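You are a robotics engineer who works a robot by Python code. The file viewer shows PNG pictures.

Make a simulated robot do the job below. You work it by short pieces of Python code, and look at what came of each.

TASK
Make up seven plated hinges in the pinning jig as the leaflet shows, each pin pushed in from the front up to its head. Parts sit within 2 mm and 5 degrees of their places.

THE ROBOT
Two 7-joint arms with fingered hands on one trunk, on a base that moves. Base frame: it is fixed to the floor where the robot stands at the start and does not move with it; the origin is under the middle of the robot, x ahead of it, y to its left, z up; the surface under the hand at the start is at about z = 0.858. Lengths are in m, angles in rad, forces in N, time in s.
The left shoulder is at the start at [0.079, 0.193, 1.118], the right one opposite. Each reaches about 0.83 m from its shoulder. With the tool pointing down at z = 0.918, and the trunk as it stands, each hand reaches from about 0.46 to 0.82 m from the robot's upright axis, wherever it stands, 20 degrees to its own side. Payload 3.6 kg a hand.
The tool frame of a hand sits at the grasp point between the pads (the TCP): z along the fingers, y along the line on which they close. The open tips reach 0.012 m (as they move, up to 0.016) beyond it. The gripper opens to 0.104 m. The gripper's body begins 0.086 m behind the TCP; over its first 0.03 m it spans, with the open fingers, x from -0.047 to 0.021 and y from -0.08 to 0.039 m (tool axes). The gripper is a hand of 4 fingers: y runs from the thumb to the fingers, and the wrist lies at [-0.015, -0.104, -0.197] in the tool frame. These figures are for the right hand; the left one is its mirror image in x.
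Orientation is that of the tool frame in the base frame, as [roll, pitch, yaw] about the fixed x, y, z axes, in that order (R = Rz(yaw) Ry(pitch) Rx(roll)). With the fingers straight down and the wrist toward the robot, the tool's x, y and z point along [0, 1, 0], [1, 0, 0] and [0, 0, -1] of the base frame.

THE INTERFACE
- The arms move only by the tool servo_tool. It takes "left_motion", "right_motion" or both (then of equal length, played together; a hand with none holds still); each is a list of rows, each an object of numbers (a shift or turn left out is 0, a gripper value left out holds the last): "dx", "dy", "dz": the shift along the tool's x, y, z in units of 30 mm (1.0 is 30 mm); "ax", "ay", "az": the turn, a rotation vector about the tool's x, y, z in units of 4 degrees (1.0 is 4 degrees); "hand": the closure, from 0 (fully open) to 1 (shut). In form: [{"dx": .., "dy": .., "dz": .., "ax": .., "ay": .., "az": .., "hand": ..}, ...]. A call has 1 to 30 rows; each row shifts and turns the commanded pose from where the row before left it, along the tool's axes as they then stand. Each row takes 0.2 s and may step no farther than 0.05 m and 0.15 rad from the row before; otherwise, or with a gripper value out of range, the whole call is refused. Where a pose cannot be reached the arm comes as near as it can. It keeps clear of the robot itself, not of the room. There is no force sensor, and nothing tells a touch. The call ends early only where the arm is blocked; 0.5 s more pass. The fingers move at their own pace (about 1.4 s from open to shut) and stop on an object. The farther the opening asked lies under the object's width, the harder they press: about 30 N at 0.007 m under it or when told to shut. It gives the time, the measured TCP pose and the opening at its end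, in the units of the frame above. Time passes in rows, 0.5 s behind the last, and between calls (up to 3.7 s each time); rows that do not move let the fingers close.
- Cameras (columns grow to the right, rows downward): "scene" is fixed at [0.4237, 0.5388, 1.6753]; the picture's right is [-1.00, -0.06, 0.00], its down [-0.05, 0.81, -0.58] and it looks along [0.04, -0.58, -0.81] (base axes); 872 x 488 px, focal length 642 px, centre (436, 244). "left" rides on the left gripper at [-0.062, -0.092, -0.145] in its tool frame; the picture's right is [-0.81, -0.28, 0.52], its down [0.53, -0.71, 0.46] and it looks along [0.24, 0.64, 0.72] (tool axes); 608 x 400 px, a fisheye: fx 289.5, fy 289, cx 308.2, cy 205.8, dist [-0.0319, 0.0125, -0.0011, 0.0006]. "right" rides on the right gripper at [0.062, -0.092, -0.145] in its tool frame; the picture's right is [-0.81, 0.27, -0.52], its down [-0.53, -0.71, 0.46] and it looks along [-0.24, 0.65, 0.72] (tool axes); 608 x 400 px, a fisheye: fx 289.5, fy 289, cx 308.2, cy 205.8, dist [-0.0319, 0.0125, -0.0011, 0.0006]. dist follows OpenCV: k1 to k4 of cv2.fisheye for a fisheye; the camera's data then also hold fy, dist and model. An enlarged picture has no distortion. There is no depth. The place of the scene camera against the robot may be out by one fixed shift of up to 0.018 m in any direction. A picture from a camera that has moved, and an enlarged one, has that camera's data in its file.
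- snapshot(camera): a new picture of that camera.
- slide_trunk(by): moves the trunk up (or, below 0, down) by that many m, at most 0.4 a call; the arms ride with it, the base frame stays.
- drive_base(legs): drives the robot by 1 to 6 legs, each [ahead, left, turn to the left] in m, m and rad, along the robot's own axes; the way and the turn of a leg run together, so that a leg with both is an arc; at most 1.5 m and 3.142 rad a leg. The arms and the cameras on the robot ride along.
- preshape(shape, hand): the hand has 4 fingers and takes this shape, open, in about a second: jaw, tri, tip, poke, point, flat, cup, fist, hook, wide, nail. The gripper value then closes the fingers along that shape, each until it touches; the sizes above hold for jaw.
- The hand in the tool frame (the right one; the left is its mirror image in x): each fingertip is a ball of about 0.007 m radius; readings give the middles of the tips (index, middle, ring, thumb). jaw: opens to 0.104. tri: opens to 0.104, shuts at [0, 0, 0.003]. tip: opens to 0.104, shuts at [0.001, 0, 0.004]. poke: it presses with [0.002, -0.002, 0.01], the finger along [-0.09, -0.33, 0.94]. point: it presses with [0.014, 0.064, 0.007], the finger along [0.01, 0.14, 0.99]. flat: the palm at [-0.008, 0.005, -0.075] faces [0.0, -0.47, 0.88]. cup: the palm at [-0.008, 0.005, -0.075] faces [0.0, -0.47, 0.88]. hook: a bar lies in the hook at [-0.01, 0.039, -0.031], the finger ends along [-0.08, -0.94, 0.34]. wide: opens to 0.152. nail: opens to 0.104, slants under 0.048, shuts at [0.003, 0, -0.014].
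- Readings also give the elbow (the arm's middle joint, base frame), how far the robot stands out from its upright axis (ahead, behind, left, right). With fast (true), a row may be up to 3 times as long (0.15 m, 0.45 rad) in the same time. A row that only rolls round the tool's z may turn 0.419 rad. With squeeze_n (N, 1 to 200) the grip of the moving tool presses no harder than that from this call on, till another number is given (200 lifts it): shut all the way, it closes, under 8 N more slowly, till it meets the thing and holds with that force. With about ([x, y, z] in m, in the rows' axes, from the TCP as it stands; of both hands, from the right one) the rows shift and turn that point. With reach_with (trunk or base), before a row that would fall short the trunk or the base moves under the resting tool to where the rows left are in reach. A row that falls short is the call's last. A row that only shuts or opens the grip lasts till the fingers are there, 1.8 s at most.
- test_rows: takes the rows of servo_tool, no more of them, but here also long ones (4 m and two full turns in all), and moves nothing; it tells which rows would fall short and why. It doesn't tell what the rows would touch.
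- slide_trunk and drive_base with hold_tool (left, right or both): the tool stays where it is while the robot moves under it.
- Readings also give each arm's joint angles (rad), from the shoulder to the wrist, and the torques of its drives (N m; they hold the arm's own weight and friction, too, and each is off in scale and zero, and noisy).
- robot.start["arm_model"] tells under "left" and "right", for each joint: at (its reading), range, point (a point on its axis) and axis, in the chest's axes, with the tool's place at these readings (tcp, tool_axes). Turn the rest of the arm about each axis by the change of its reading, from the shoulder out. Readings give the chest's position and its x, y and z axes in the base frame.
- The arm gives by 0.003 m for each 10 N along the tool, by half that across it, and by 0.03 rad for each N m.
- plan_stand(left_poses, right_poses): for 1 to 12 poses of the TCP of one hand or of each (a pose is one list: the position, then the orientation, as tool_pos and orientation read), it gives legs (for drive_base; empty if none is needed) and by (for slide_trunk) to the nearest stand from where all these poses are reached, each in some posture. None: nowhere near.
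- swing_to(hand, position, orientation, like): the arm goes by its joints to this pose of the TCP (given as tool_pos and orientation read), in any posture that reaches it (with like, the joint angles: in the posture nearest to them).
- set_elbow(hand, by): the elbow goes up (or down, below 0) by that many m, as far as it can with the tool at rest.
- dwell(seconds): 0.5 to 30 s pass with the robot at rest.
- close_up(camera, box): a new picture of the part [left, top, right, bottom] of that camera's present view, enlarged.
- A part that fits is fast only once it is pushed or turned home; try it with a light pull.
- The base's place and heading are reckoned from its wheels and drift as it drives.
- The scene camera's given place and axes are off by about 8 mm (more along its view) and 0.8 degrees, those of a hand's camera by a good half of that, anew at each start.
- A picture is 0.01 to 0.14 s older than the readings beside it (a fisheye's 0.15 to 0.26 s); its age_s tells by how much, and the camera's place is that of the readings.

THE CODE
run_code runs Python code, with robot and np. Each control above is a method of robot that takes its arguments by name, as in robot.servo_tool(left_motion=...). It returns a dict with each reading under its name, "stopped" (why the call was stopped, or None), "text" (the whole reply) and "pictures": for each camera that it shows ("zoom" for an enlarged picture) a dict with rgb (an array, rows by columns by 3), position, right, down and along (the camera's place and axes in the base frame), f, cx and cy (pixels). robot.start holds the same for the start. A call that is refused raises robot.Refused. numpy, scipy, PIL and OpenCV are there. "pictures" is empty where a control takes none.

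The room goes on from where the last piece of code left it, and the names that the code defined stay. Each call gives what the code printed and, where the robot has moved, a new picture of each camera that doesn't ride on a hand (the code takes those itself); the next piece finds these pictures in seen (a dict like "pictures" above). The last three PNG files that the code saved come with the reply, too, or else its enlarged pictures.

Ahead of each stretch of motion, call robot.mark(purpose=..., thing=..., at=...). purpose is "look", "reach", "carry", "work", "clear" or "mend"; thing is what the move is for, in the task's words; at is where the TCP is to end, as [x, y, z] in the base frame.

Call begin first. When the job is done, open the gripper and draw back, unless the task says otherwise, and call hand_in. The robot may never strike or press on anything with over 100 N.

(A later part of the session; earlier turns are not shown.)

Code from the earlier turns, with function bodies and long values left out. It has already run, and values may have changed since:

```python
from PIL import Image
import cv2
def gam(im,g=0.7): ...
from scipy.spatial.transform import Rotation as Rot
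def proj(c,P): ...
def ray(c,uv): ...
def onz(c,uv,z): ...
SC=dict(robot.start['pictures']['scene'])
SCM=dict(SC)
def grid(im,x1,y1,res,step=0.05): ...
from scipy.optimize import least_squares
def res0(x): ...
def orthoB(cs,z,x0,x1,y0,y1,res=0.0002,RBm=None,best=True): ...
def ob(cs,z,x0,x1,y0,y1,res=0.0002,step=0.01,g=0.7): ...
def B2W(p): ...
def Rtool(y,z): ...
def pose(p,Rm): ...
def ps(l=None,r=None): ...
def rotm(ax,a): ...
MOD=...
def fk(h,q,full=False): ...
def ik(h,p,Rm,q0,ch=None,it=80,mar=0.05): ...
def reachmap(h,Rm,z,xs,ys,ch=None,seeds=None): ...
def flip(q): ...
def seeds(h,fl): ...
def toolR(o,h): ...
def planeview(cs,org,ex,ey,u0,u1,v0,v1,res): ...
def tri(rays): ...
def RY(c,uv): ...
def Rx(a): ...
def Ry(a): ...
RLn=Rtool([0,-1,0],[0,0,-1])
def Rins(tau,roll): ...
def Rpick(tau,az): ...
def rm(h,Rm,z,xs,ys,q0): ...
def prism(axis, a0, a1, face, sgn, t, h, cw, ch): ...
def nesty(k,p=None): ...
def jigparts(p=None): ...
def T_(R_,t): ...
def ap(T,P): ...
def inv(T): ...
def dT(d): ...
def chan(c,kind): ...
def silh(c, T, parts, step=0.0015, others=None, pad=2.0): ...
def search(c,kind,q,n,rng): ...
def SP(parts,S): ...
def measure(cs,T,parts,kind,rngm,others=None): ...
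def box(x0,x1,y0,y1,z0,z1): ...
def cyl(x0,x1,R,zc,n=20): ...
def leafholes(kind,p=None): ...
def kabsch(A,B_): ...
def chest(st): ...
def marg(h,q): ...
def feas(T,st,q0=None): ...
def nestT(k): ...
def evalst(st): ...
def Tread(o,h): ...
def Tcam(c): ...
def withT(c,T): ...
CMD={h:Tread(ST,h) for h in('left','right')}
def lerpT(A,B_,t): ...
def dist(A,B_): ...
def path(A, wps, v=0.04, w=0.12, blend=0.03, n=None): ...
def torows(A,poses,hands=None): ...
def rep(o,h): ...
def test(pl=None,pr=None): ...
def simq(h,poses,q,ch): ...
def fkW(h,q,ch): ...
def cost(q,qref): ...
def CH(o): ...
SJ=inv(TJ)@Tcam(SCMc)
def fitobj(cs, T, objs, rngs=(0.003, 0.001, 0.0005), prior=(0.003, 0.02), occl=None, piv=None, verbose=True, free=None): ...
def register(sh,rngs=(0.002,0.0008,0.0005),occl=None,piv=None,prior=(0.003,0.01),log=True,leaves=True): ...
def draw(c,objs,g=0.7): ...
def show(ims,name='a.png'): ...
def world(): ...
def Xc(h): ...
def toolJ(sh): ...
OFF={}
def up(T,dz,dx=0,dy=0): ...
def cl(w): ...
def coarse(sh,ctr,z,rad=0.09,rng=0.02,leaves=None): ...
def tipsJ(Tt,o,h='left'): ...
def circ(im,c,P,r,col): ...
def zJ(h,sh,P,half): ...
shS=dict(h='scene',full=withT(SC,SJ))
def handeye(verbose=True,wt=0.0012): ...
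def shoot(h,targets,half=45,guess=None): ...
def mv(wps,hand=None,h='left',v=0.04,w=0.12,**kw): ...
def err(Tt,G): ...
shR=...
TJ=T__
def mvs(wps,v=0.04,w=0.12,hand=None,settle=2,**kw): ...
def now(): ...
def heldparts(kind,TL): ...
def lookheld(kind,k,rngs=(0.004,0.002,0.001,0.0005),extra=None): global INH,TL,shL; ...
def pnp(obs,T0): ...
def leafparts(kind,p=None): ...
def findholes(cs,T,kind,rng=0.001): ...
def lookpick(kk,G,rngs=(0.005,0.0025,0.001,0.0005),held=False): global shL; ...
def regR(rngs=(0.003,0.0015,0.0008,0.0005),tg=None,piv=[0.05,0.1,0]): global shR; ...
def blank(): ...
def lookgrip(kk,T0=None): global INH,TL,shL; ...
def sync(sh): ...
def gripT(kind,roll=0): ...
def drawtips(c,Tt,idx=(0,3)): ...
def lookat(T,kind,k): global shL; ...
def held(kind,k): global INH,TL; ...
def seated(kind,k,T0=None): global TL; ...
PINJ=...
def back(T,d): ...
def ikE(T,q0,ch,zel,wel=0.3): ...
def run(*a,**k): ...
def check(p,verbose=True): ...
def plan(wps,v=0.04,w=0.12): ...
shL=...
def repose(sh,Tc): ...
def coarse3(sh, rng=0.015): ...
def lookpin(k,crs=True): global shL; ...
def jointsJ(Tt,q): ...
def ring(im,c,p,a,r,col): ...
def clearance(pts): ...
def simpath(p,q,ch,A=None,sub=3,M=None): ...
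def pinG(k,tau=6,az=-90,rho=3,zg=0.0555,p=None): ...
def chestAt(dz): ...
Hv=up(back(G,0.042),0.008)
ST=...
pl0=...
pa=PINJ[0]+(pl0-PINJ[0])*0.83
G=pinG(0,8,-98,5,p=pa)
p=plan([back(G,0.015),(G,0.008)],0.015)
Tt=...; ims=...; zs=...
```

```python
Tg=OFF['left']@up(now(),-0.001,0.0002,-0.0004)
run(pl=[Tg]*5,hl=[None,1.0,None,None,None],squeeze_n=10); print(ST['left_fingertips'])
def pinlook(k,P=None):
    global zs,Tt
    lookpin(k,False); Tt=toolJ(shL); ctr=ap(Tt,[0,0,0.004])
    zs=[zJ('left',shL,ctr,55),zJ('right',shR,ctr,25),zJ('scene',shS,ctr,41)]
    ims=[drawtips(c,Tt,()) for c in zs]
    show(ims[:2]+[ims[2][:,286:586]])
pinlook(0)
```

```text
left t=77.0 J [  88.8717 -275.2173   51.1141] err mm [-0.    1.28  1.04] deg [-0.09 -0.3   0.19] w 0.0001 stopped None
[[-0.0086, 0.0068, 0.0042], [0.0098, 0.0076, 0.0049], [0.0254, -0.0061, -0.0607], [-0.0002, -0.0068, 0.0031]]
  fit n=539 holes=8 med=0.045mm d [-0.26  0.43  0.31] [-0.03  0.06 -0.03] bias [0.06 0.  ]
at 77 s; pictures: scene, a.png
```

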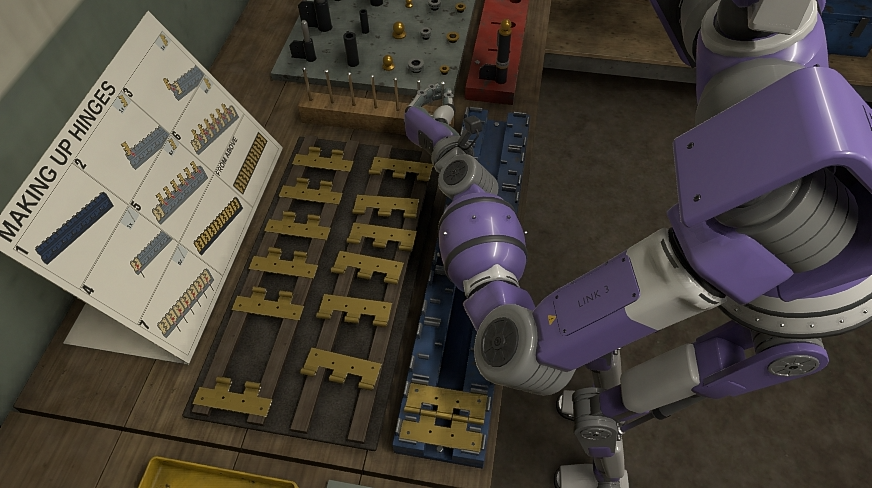

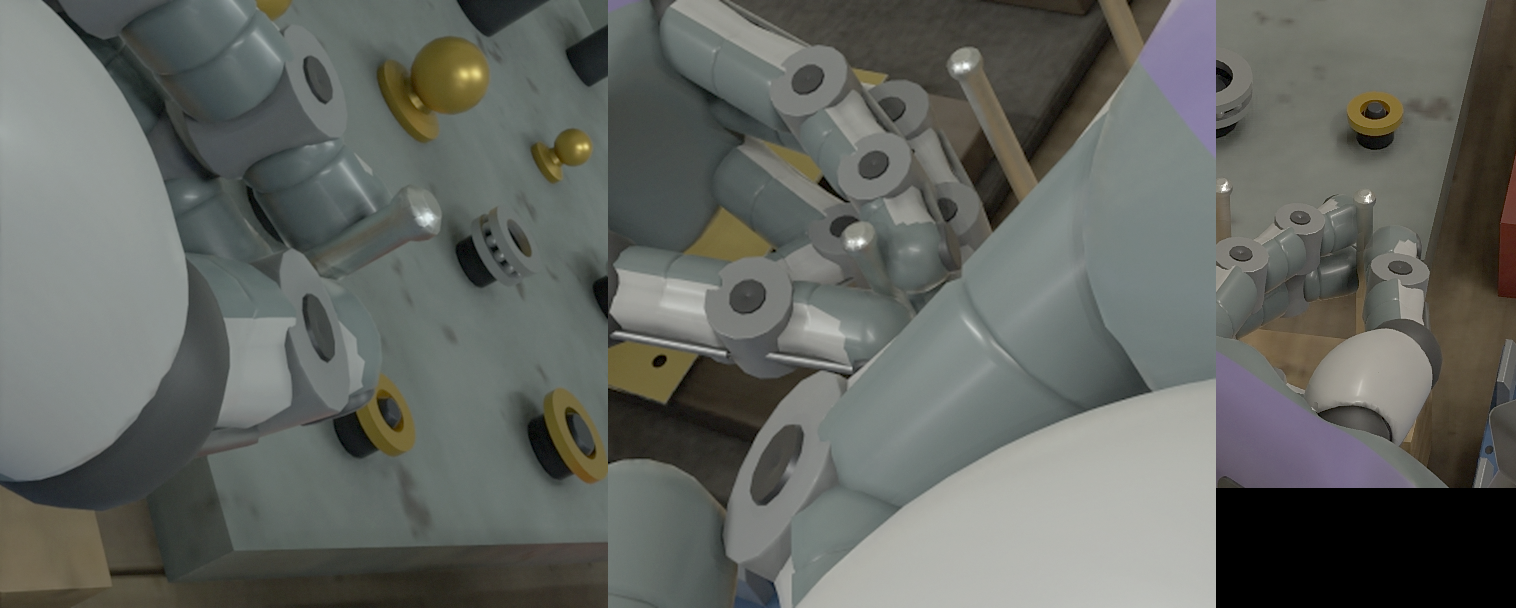

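```python
hd,e=tri([RY(zs[0],(417,211)),RY(zs[1],(250,236)),RY(zs[2],(436,197))]); print(hd*1000,'tool',ap(inv(Tt),hd)*1000,e)
off=(hd-PINJ[0])[:2]*0.8
robot.mark(purpose='carry',thing='pin',at=list(map(float,ap(TJ,[-0.14,nesty(0),0.008]))))
mvs([up(now(),0.02,-off[0]*0.7,-off[1]*0.7)],v=0.01); print(ST['left_fingertips'])
pinlook(0)
```

```text
[  92.1268 -271.3764   74.3528] tool [-18.1774  -1.98    -0.5996] [np.float64(0.00027898241650251953), np.float64(0.00044736979657424903), np.float64(0.0002525322456656646)]
left t=78.3 J [  90.1273 -274.5043   71.3132] err mm [0.26 0.81 1.25] deg [-0.09 -0.3   0.19] w 0.0001 stopped None
[[-0.0086, 0.0068, 0.0042], [0.0087, 0.0082, 0.0043], [0.0246, -0.0048, -0.0658], [-0.0002, -0.0068, 0.0031]]
  fit n=545 holes=8 med=0.059mm d [-1.26 -0.52  1.3 ] [-0.05 -0.03 -0.01] bias [ 0.05 -0.06]
at 78 s; pictures: scene, a.png
```

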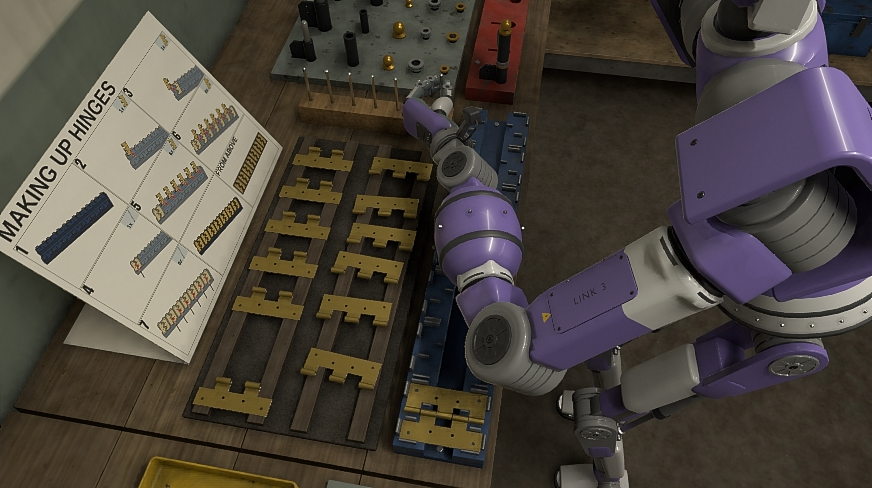

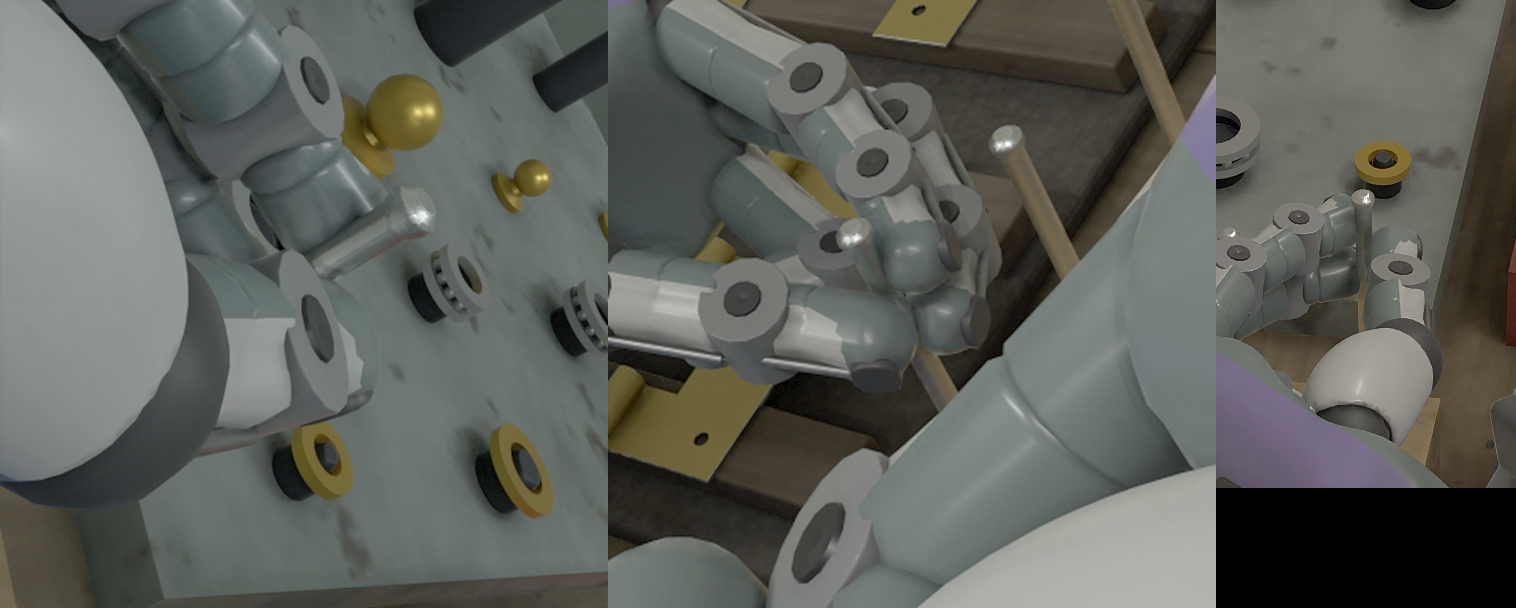

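```python
mvs([up(now(),0.030)],v=0.015); print(ST['left_fingertips'])
lookpin(0,False); Tt=toolJ(shL)
regR(tg=[[0.0,-0.16,0],[0.0,-0.24,0],[0.13,-0.1,-0.014],[0.27,-0.1,-0.014],[0.27,0.1,-0.014]])
ctr=ap(Tt,[0,0,0.004])
zs=[zJ('left',shL,ctr,55),zJ('left',shL,ap(Tt,[0.08,0,0.01]),40),zJ('right',shR,ctr-[0,0,0.02],35),zJ('scene',shS,ctr-[0,0,0.03],41)]
show([gam(c['rgb'],0.6) for c in zs[:2]]); show([gam(c['rgb'],0.6) for c in zs[2:]],'b.png')
```

```text
left t=79.6 J [  88.1733 -273.7898  100.0181] err mm [-2.01  1.82 -0.04] deg [-0.07 -0.2   0.14] w 0.0001 stopped None
[[-0.0086, 0.0068, 0.0042], [0.0086, 0.0076, 0.0044], [0.0246, -0.0048, -0.0658], [-0.0002, -0.0068, 0.0031]]
  fit n=624 holes=8 med=0.065mm d [ 0.41 -0.15  0.81] [-0.02 -0.02 -0.05] bias [ 0.04 -0.  ]
  fit n=1458 holes=22 med=0.042mm d [-0.02 -0.01  0.  ] [-0. -0. -0.] bias [0.02 0.03]
at 80 s; pictures: scene, a.png, b.png
```

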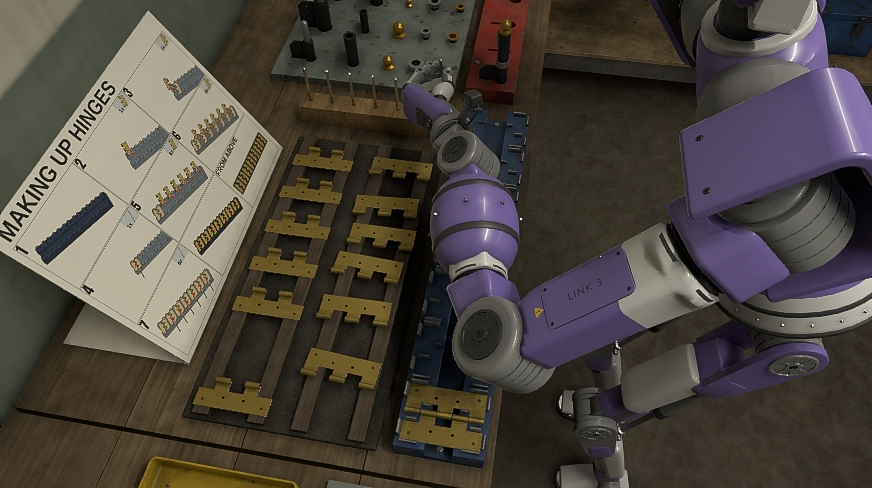

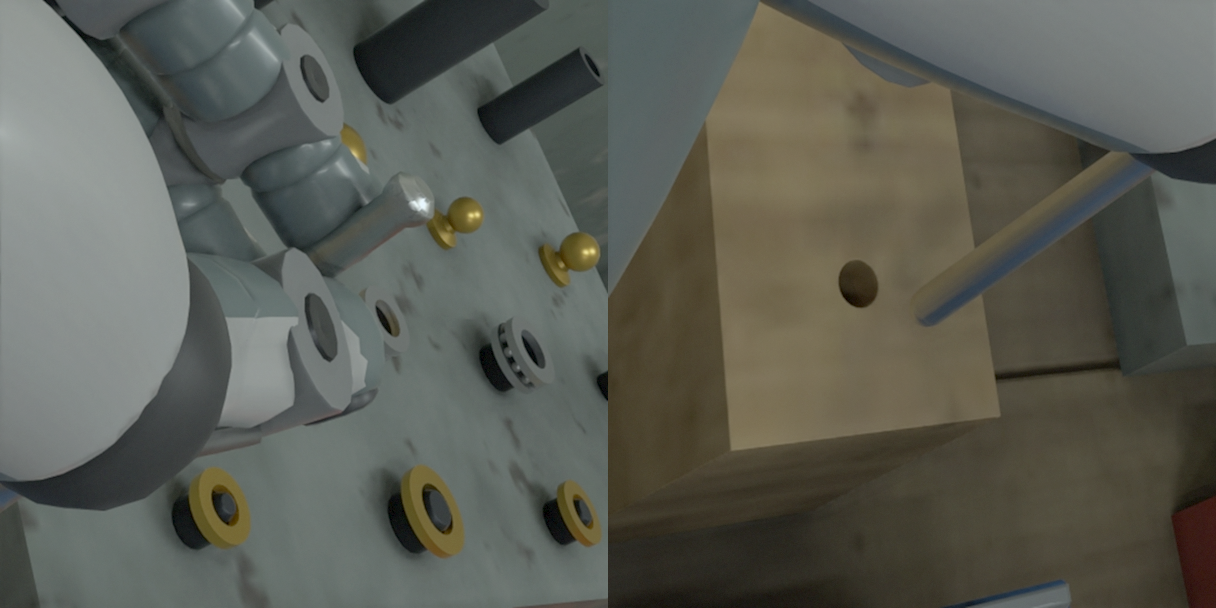

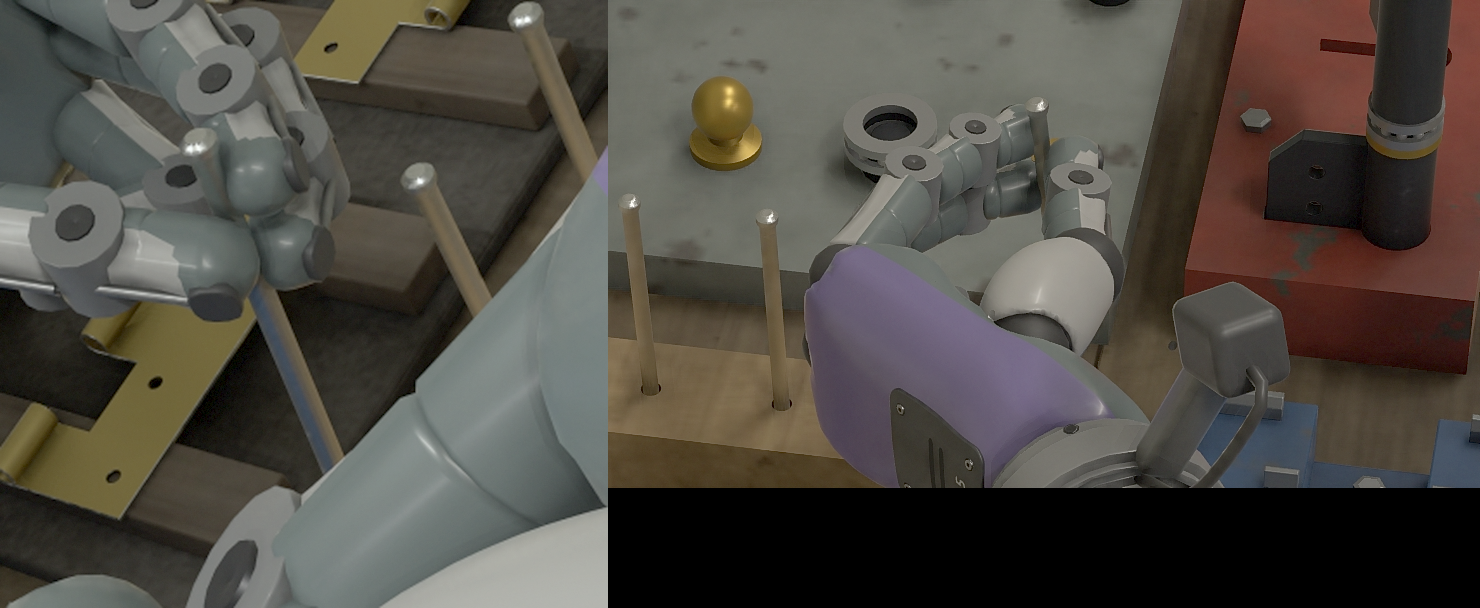

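```python
hd,e=tri([RY(zs[0],(411,199)),RY(zs[2],(199,146)),RY(zs[3],(430,105))]); print(hd*1000,'tool',ap(inv(Tt),hd)*1000,e)
# tip: left ray against the plane of the shaft seen by the right camera
n_=np.cross(ray(zs[2],(199,146)),ray(zs[2],(329,460))); o,d=RY(zs[1],(315,310)); tp=o+d*((zs[2]['position']-o)@n_)/(d@n_)
print(tp*1000,'tool',ap(inv(Tt),tp)*1000,'len',np.linalg.norm(tp-hd))
PL=np.linalg.norm(tp-hd); PR=0.00225
def gradmag(c):
    if '_g' not in c: c['_g']=cv2.GaussianBlur((c['rgb'].astype(np.float32)/255)**0.7*255,(0,0),0.8)
    return c['_g']
def shaft(c,H,Tp,s0,s1,rng):
    # centre-line measurements (s, target px, normal)
    im=gradmag(c); u=(Tp-H)/np.linalg.norm(Tp-H); out=[]; h,w=im.shape[:2]
    for s in np.arange(s0+0.002,s1-0.0019,0.004):
        P=H+u*s; dep=(P-c['position'])@c['along']
        if dep<0.03: continue
        q=proj(c,P); t=proj(c,P+u*0.002)-q; n=np.array([-t[1],t[0]])/np.linalg.norm(t)
        v=P-c['position']; side=np.cross(v,u); side/=np.linalg.norm(side); wpx=abs((proj(c,P+side*PR)-q)@n); r=max(2,rng*wpx/PR)
        if min(q)<wpx+3 or q[0]>w-wpx-3 or q[1]>h-wpx-3: continue
        ts=np.arange(-np.ceil(r+wpx+3),np.ceil(r+wpx+3)+0.01,0.25); al=np.linspace(-1,1,9)
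        U=(q[0]+n[0]*ts[None]+t[0]*al[:,None]).astype(np.float32); V=(q[1]+n[1]*ts[None]+t[1]*al[:,None]).astype(np.float32)
        pr=cv2.remap(im,U,V,cv2.INTER_LINEAR,borderMode=cv2.BORDER_REPLICATE).mean(0); g=np.linalg.norm(pr[4:]-pr[:-4],axis=1); tg=ts[2:-2]
        offs=np.arange(-r,r+0.01,0.1); a=np.interp(offs-wpx,tg,g); b=np.interp(offs+wpx,tg,g); sc=np.sqrt(a*b); k=sc.argmax()
        if sc[k]>2.0 and 0<k<len(offs)-1: out.append((s,q+n*offs[k],n,wpx/PR,sc[k]))
    return out
def endpoint(c,H,Tp,rng,head=False):
    im=gradmag(c); u=(Tp-H)/np.linalg.norm(Tp-H); P=H if head else Tp; sg=-1 if head else 1
    q=proj(c,P); t=(proj(c,P+u*0.001)-q)*sg; sc=np.linalg.norm(t)/0.001; t/=np.linalg.norm(t); n=np.array([-t[1],t[0]])
    h,w=im.shape[:2]
    if min(q)<10 or q[0]>w-10 or q[1]>h-10: return None
    v=P-c['position']; dist_=np.linalg.norm(v); v/=dist_; side=np.cross(v,u); side/=np.linalg.norm(side); upv=np.cross(side,v)*sg
    if upv@u*sg<0: upv=-upv
    ca=abs(v@u)
    # outline of the end: head is about a ball, the tip a flat disc
    an=np.linspace(-1.0,1.0,9) if not head else np.linspace(-1.5,1.5,13)
    r_=0.0031 if head else PR*0.9; O=P+np.sin(an)[:,None]*side*r_+np.cos(an)[:,None]*upv*(r_*0.92 if head else r_*ca)
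    uv=proj(c,O); nn=np.sin(an)[:,None]*n*np.sign((proj(c,P+side*0.001)-q)@n)*(1 if head else ca)+np.cos(an)[:,None]*t; nn/=np.linalg.norm(nn,axis=1)[:,None]
    offs=np.arange(-rng*sc-1,rng*sc+1.01,0.25); X=uv[None]+offs[:,None,None]*t
    f=lambda Z: cv2.remap(im,Z[...,0].astype(np.float32),Z[...,1].astype(np.float32),cv2.INTER_LINEAR,borderMode=cv2.BORDER_REPLICATE)
    g=np.sqrt(np.linalg.norm(f(X+nn*0.7)-f(X-nn*0.7),axis=-1)).mean(1); k=g.argmax()
    return (q+t*offs[k],t,sc) if 0<k<len(offs)-1 else None
def fitpin(views,H,Tp,rngs=(0.002,0.001,0.0005),prior=0.002,freeL=False):
    # views: (picture, [(s0,s1),..], head?, tip?)
    H0,T0=H.copy(),Tp.copy()
    for rg in rngs:
        M=[(c,m) for c,segs,_,_ in views for s0,s1 in segs for m in shaft(c,H,Tp,s0,s1,rg)]
        E=[(c,hh,endpoint(c,H,Tp,rg,hh)) for c,_,a,b in views for hh,on in ((True,a),(False,b)) if on]; E=[e for e in E if e[2] is not None]
        sg=max(0.0001,rg*0.2)
        def rs(x):
            h_,t_=H+x[:3],Tp+x[3:]; u=(t_-h_)/np.linalg.norm(t_-h_)
            r=[((proj(c,h_+u*s)-tg)@n)/sc/sg*min(1,q/6) for c,(s,tg,n,sc,q) in M]+[((proj(c,h_ if hh else t_)-tg)@t)/sc/sg*0.7 for c,hh,(tg,t,sc) in E]
            return np.r_[r,np.repeat((np.linalg.norm(t_-h_)-PL)/(0.002 if freeL else 0.0001),4),(h_-H0)/prior,(t_-T0)/prior/2]
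        s=least_squares(rs,np.zeros(6),loss='cauchy',x_scale=0.001); H,Tp=H+s.x[:3],Tp+s.x[3:]
    print('  pin fit n=%d ends=%d med=%.3f len=%.2f'%(len(M),len(E),np.median(np.abs(s.fun[:len(M)]))*sg*1000,np.linalg.norm(Tp-H)*1000),'dH',np.round((H-H0)*1000,2),'dT',np.round((Tp-T0)*1000,2))
    return H,Tp
def drawpin(c,H,Tp,im=None):
    im=gam(c['rgb'],0.6).copy() if im is None else im; u=(Tp-H)/np.linalg.norm(Tp-H)
    for s in np.arange(0.004,PL+0.0001,0.003).tolist()+[PL]:
        P=H+u*s; side=np.cross(P-c['position'],u); side/=np.linalg.norm(side)
        for sg in (-1,1): q=proj(c,P+side*PR*sg); cv2.circle(im,(int(q[0]*16),int(q[1]*16)),10,(0,255,0),-1,cv2.LINE_AA,4)
    circ(im,c,H,0.0031,(0,255,0)); ring(im,c,Tp,u,PR,(0,255,0)); return im
H,Tp=fitpin([(zs[0],[(0.003,0.013)],True,False),(zs[1],[(0.066,0.1)],False,True),(zs[2],[(0.003,0.012),(0.034,0.075)],True,False),(zs[3],[(0.003,0.015)],True,False)],hd,tp,freeL=True)
PL=np.linalg.norm(Tp-H); PH,PT=ap(inv(Tt),H),ap(inv(Tt),Tp); print(PH*1000,PT*1000)
show([drawpin(c,H,Tp) for c in zs[:2]]); 
zt=zJ('left',shL,Tp,14); show([drawpin(zs[2],H,Tp),gam(zt['rgb'],0.6)],'b.png')
```

```text
[  95.0476 -269.6992  121.9299] tool [-17.9837  -0.5462  -0.6227] [np.float64(0.00018145356030840074), np.float64(0.00010041205260483611), np.float64(0.00021117193177144067)]
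[  84.1861 -265.3139   21.5666] tool [82.5215 -3.7583  9.2961] len 0.10104456481436598
  pin fit n=25 ends=4 med=0.040 len=100.70 dH [ 0.17  0.13 -0.53] dT [ 0.27 -0.36 -0.22]
[-17.4478  -0.3573  -0.7121] [82.6679 -3.42    9.6387]
at 80 s; pictures: a.png, b.png
```

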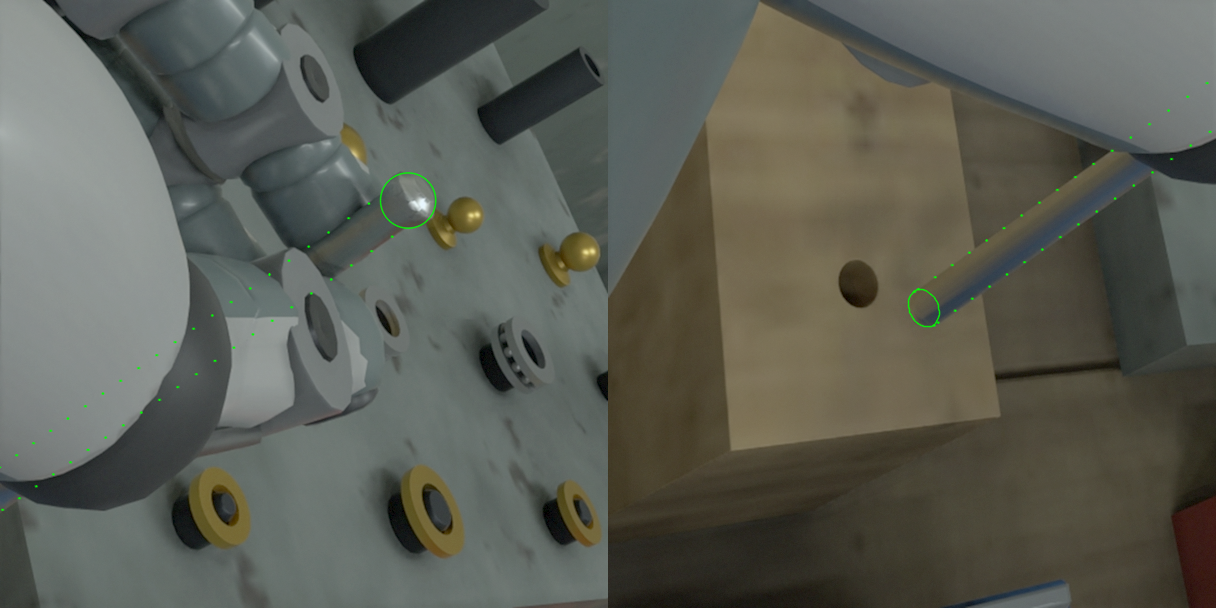

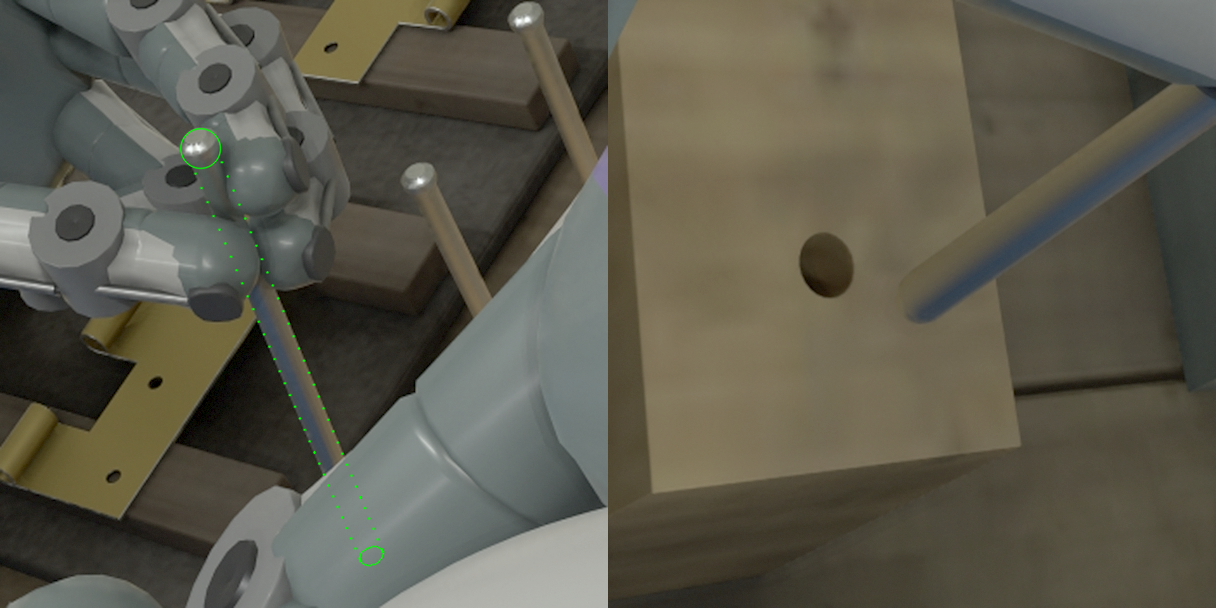

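```python
ZB=0.0038
def insT(k,tipx,roll=-15,dy=0,dz=0,y0=None):
    u=(PT-PH)/np.linalg.norm(PT-PH); R0=Rx(np.radians(roll))@RLn; a=R0@u; ax=np.cross(a,[1,0,0]); R_=Rot.from_rotvec(ax/np.linalg.norm(ax)*np.arcsin(np.linalg.norm(ax))).as_matrix()@R0
    return T_(R_,np.array([tipx,(nesty(k)-0.0003 if y0 is None else y0)+dy,ZB+dz])-R_@PT)
for roll in (0,-15,-30):
    A=up(now(),0.015,-0.005,0.05); E_=insT(0,-0.068,roll,dz=0.004); mid=up(E_,0.07,0.02,-0.03)
    p=plan([(A,0.025),mid,(E_,0.025)],0.04,0.12); p2=path(p[-1],[OFF['left']@insT(0,0.006,roll)],0.02)
    S=simpath(p+p2,np.array(ST['left_joint angles']),CH(ST),CMD['left'])
    tipz=min(ap(inv(OFF['left'])@T,PT)[2] for T in p[:-4])
    print(roll,len(p),'err %.4f clear %.3f margin %.2f tipz %.3f'%(max(s[1] for s in S),min(clearance(s[2]) for s in S),min(marg('left',s[0]) for s in S),tipz),np.round(S[len(p)-1][0],2),np.round(S[len(p)-1][2][3],3),np.round(S[-1][0],2))
    if roll==-15:
        for s in S[::3]: print('   ',np.round(s[0],2),np.round(s[3],3),np.round(s[2][3],3),round(clearance(s[2]),3))
        test(pl=p)
```

```text
0 25 err 0.0002 clear 0.055 margin 0.02 tipz 0.024 [ 2.46  2.2  -2.38  2.37 -1.42  1.32  1.66] [-0.438  0.405  0.234] [ 2.55  1.83 -2.55  2.2  -1.29  1.07  1.7 ]
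-15 24 err 0.0002 clear 0.055 margin 0.18 tipz 0.024 [ 1.75  1.93 -2.04  2.16 -0.79  0.97  1.12] [-0.388  0.445  0.339] [ 1.8   1.7  -2.01  2.01 -0.72  0.94  1.19]
    [ 1.21  0.32 -1.41  1.78 -0.1  -0.34  2.54] [ 0.094 -0.26   0.106] [-0.065  0.227  0.131] 0.055
    [ 1.28  0.55 -1.46  1.97 -0.08 -0.27  2.51] [ 0.076 -0.192  0.117] [-0.075  0.296  0.161] 0.075
    [ 1.43  0.83 -1.61  2.11 -0.16 -0.06  2.37] [ 0.037 -0.113  0.11 ] [-0.099  0.367  0.217] 0.101
    [ 1.59  1.09 -1.76  2.21 -0.31  0.18  2.24] [-0.002 -0.035  0.102] [-0.144  0.417  0.268] 0.121
    [ 1.71  1.35 -1.85  2.28 -0.53  0.44  2.12] [-0.041  0.044  0.095] [-0.21   0.449  0.303] 0.144
    [ 1.75  1.62 -1.83  2.32 -0.69  0.71  1.88] [-0.081  0.123  0.088] [-0.291  0.461  0.324] 0.168
    [ 1.77  1.89 -1.81  2.33 -0.78  0.97  1.53] [-0.12   0.201  0.081] [-0.374  0.45   0.341] 0.195
    [ 1.75  1.95 -1.95  2.23 -0.81  0.99  1.23] [-0.144  0.244  0.034] [-0.393  0.443  0.342] 0.166
    [ 1.76  1.91 -2.03  2.15 -0.79  0.96  1.13] [-0.146  0.255  0.009] [-0.383  0.447  0.337] 0.144
    [ 1.79  1.76 -2.02  2.05 -0.74  0.95  1.18] [-0.097  0.255  0.006] [-0.337  0.457  0.327] 0.124
every row is in reach
left fingertips at the last pose, as now bent (base frame): [[0.27, 0.257, 0.895], [0.286, 0.255, 0.897], [0.3, 0.283, 0.962], [0.28, 0.27, 0.893]]
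-30 23 err 0.0002 clear 0.055 margin 0.27 tipz 0.024 [ 0.91  1.78 -1.49  1.95 -0.21  1.06  0.57] [-0.318  0.458  0.366] [ 0.98  1.61 -1.35  1.8  -0.29  1.1   0.8 ]
at 80 s; pictures: scene
```

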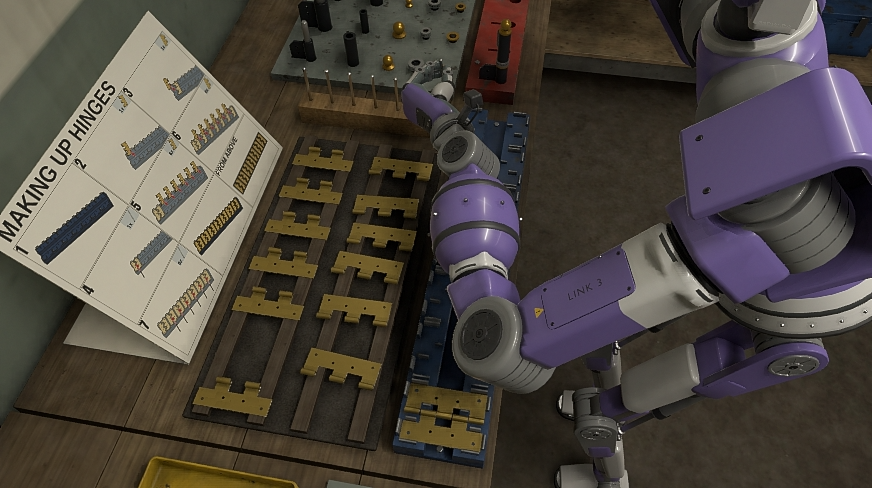

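```python
ROLL=-18
A=up(now(),0.015,-0.005,0.05); E_=up(insT(0,-0.072,ROLL,dz=0.006),0.003,0.002,0.009); mid=up(E_,0.07,0.02,-0.03)
p=plan([(A,0.025),mid,(E_,0.025)],0.04,0.12)
if check(p):
    robot.mark(purpose='carry',thing='pin',at=list(map(float,p[-1][:3,3])))
    run(pl=p+[p[-1]]*2); print(ST['left_joint angles'],ap(inv(TJ),ST['left_elbow']),ST['left_fingertips'])
    y=nesty(0)
    shL=shoot('left',[[-0.05,y,0.004],[0,y,0],[0,y-0.1,0],[0.0,y-0.2,0]],[45,45,45,45],guess=up(inv(TJ)@Tread(ST,'left'),0.002,0.003,-0.004))
    show([gam(shL['full']['rgb']),draw(shL['t'][0],world())])
```

```text
sim: rows 23 err 0.0002 clear 0.055 margin 0.21 q [ 1.6   1.91 -1.93  2.1  -0.65  1.    0.99] elbow [-0.379  0.448  0.352]
left t=84.7 J [-157.1131  259.4327   14.3364] err mm [-1.85  1.69  0.58] deg [-0.08  0.19  0.08] w 0.0001 stopped None
[1.569, 1.911, -1.913, 2.107, -0.641, 0.991, 0.979] [-0.3737  0.4427  0.3575] [[-0.0082, 0.0051, 0.0029], [0.0088, 0.0051, 0.0029], [0.0248, -0.0042, -0.0658], [0.0005, -0.0035, 0.0023]]
at 85 s; pictures: scene, a.png
```

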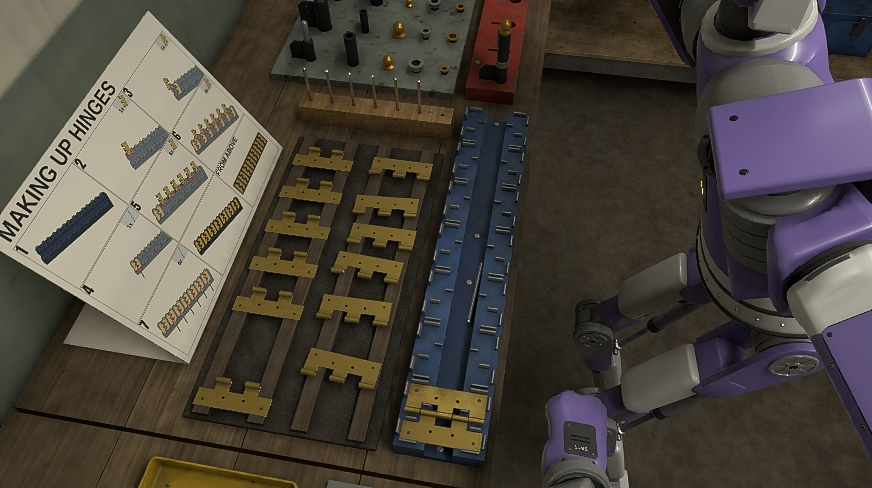

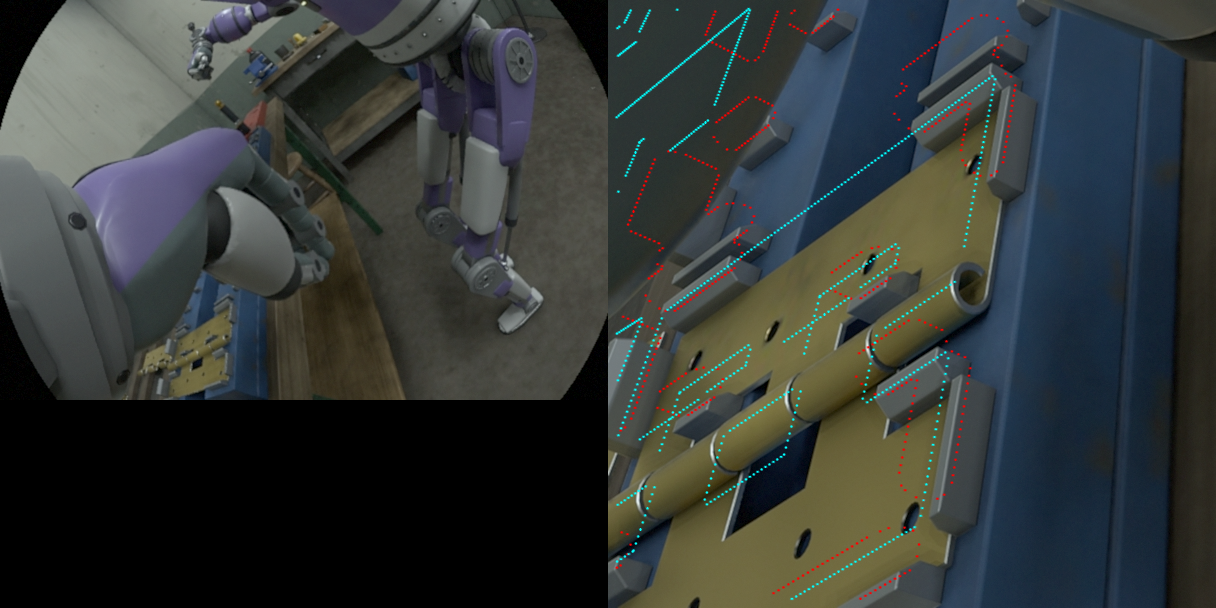

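```python
coarse3(shL,0.012); register(shL,(0.004,0.002,0.001,0.0005),piv=[-0.05,y,0],prior=(0.004,0.015)); sync(shL)
regR()
c0=onz(withT(SC,SJ),(475,290),-0.01); print(c0)
zsn=zJ('scene',shS,c0,41); zr=zJ('right',shR,c0,28)
show([gam(zsn['rgb'],0.6)[:,200:680],gam(zr['rgb'],0.6)])
```

```text
coarse [12.  2. -4.]
  fit n=317 holes=0 med=0.088mm d [-3.5   0.81 -1.36] [-0.73 -0.65  0.84] bias [ 0.05 -0.14]
  fit n=4826 holes=40 med=0.053mm d [-0.06 -0.22  0.08] [-0.01  0.02  0.02] bias [0.02 0.02]
[-0.0115  0.0601 -0.01  ]
at 85 s; pictures: a.png
```

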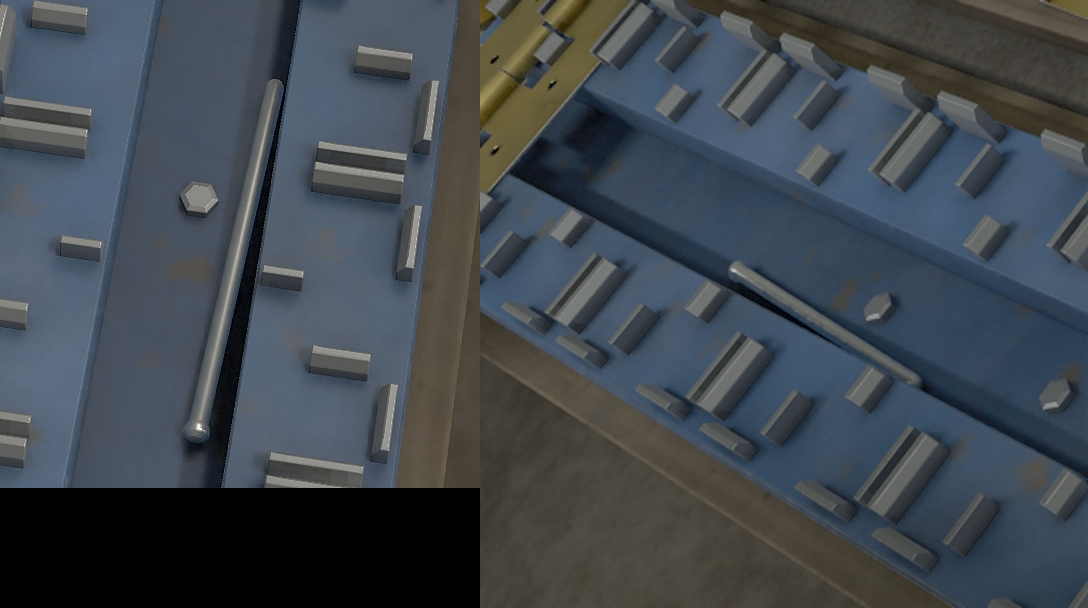

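```python
H,e1=tri([RY(zsn,(396,432)),RY(zr,(257,270))]); Tp,e2=tri([RY(zsn,(475,82)),RY(zr,(439,383))]); print(H*1000,Tp*1000,e1,e2)
H,Tp=fitpin([(zsn,[(0.004,0.1)],True,True),(zr,[(0.004,0.06)],True,True)],H,Tp,freeL=True); print(H*1000,Tp*1000)
b,e=tri([RY(zsn,(398,198)),RY(zr,(399,305))]); print('bolt',b*1000,e)
show([drawpin(zsn,H,Tp)[:,200:680],drawpin(zr,H,Tp)])
z=zJ('scene',shS,H,20); z2=zJ('scene',shS,Tp,20); show([cv2.resize(gam(a['rgb'],0.6)[144:344,336:536],None,fx=3,fy=3,interpolation=cv2.INTER_CUBIC) for a in (z,z2)],'b.png'); print(z['f'])
```

```text
[ -9.0925 108.0525 -17.732 ] [-13.7004   5.7229 -19.2932] [np.float64(1.3315753770065403e-05), np.float64(1.331575377005278e-05)] [np.float64(0.00024285681886307057), np.float64(0.00024285681886306558)]
  pin fit n=38 ends=4 med=0.012 len=100.79 dH [-0.07 -0.52 -0.19] dT [-0.53  1.15  1.14]
[ -9.1636 107.5318 -17.9236] [-14.2313   6.8721 -18.1524]
bolt [  0.27    42.7106 -19.5211] [np.float64(0.00022249078850084374), np.float64(0.00022249078850084198)]
7828.8
at 85 s; pictures: a.png, b.png
```

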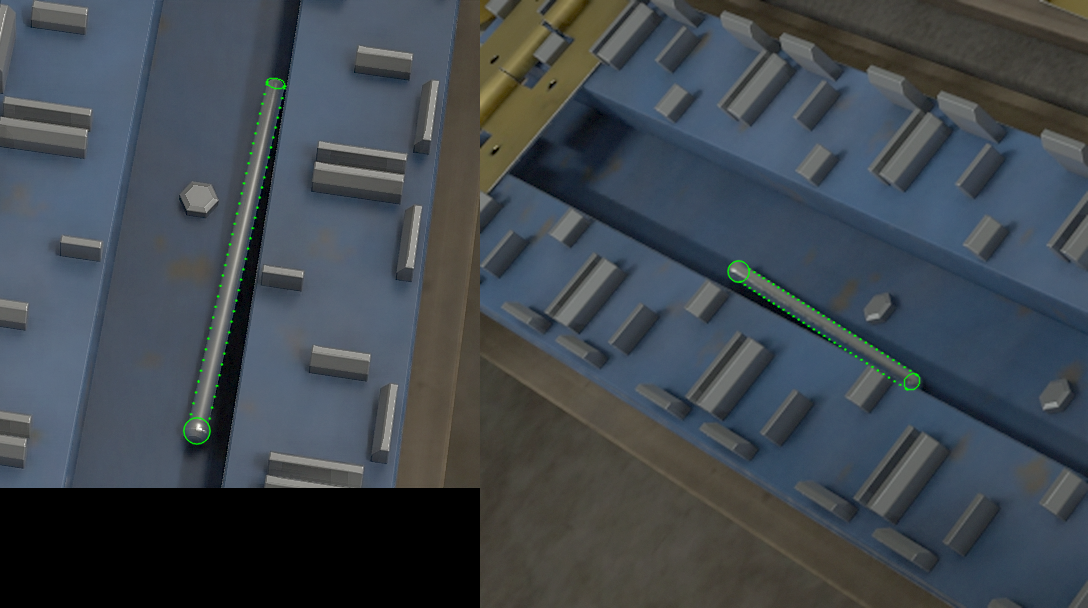

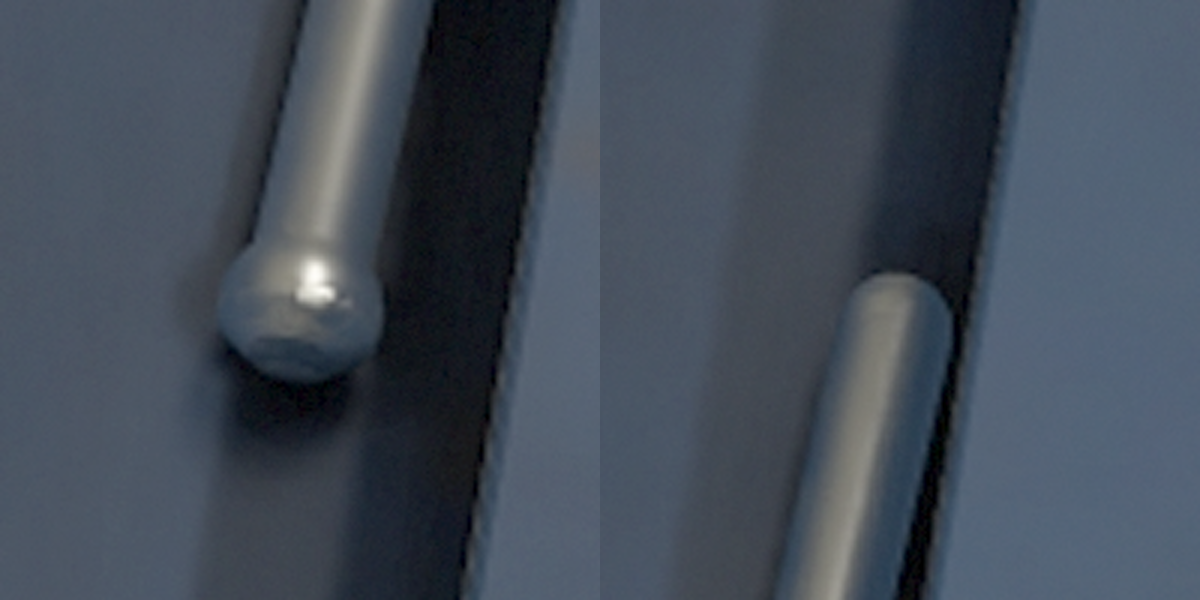

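```python
PINC=(H.copy(),Tp.copy())
zsA=zJ('scene',shS,[0.01,-0.35,0.0],60); zrA=zJ('right',shR,[0.0,-0.34,0.0],55)
im=grid(gam(orthoB([withT(SCM,SJ)],-0.032,-0.09,0.12,-0.45,-0.22,0.0003,np.eye(3))),0.12,-0.22,0.0003,0.02)
show([im,gam(zrA['rgb'],0.6)])
RS=Rtool([1,0,0],[0,0,-1])
qf=np.array(ST['left_joint angles']); ch=CH(ST)
def chshift(ch,dx,dy): return (ch[0]+TJ[:3,:3]@[dx,dy,0],ch[1])
def tryik(T,ch,seeds_=None):
    Tw=TJ@T; best=None
    for q0 in seeds_ or [qf,flip(qf),MOD['left']['at'],flip(MOD['left']['at']),np.array([1.1,0.26,-1.37,1.63,-0.22,-0.22,2.5]),np.array([1.0,0.2,-0.8,1.5,-1.5,1.2,-2.0])]:
        q,e=ik('left',Tw[:3,3],Tw[:3,:3],q0,ch,mar=0.08)
        if e<1e-3:
            pts=ap(inv(TJ),fkW('left',q,ch)[1]); r=(round(clearance(pts),3),np.round(q,2).tolist())
            if best is None or r[0]>best[0]: best=r
    return best
for dx,dy in ((0,0),(0,-0.15),(-0.08,-0.2),(-0.1,-0.3)):
    for nm,R_ in (('start',RS),('start tilt fwd',Ry(-0.3)@RS),('start tilt back',Ry(0.3)@RS),('reverse',Rtool([-1,0,0],[0,0,-1]))):
        print(dx,dy,nm,tryik(T_(R_,[-0.012,-0.322,-0.016]),chshift(ch,dx,dy)))
```

```text
0 0 start None
0 0 start tilt fwd None
0 0 start tilt back None
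0 0 reverse None
0 -0.15 start (np.float64(0.132), [1.71, -0.1, -1.93, 1.98, 0.65, -1.73, 2.13])
0 -0.15 start tilt fwd (np.float64(0.118), [1.76, -0.27, -2.16, 1.99, 0.51, -1.9, 2.39])
0 -0.15 start tilt back (np.float64(0.152), [1.99, -0.11, -2.02, 1.87, 1.11, -1.29, 2.09])
0 -0.15 reverse (np.float64(0.13), [1.94, -0.23, -2.09, 1.21, -0.75, 1.3, 1.12])
-0.08 -0.2 start (np.float64(0.139), [1.9, 0.07, -2.03, 1.94, 0.71, -1.44, 2.08])
-0.08 -0.2 start tilt fwd (np.float64(0.128), [1.82, -0.0, -2.14, 2.0, -2.76, 1.7, -0.91])
-0.08 -0.2 start tilt back (np.float64(0.152), [2.16, -0.02, -2.2, 1.78, 1.23, -0.99, 1.92])
-0.08 -0.2 reverse (np.float64(0.13), [1.89, -0.17, -2.07, 0.95, -0.78, 1.5, 0.9])
-0.1 -0.3 start (np.float64(0.139), [1.99, 0.37, -2.15, 2.11, 0.61, -1.3, 2.04])
-0.1 -0.3 start tilt fwd (np.float64(0.13), [2.11, 0.09, -2.48, 2.19, -2.78, 1.49, -0.6])
-0.1 -0.3 start tilt back (np.float64(0.152), [2.28, 0.19, -2.39, 1.93, 1.15, -0.82, 1.89])
-0.1 -0.3 reverse (np.float64(0.13), [1.75, 0.17, -1.73, 1.15, -1.17, 1.68, 0.93])
at 85 s; pictures: a.png
```

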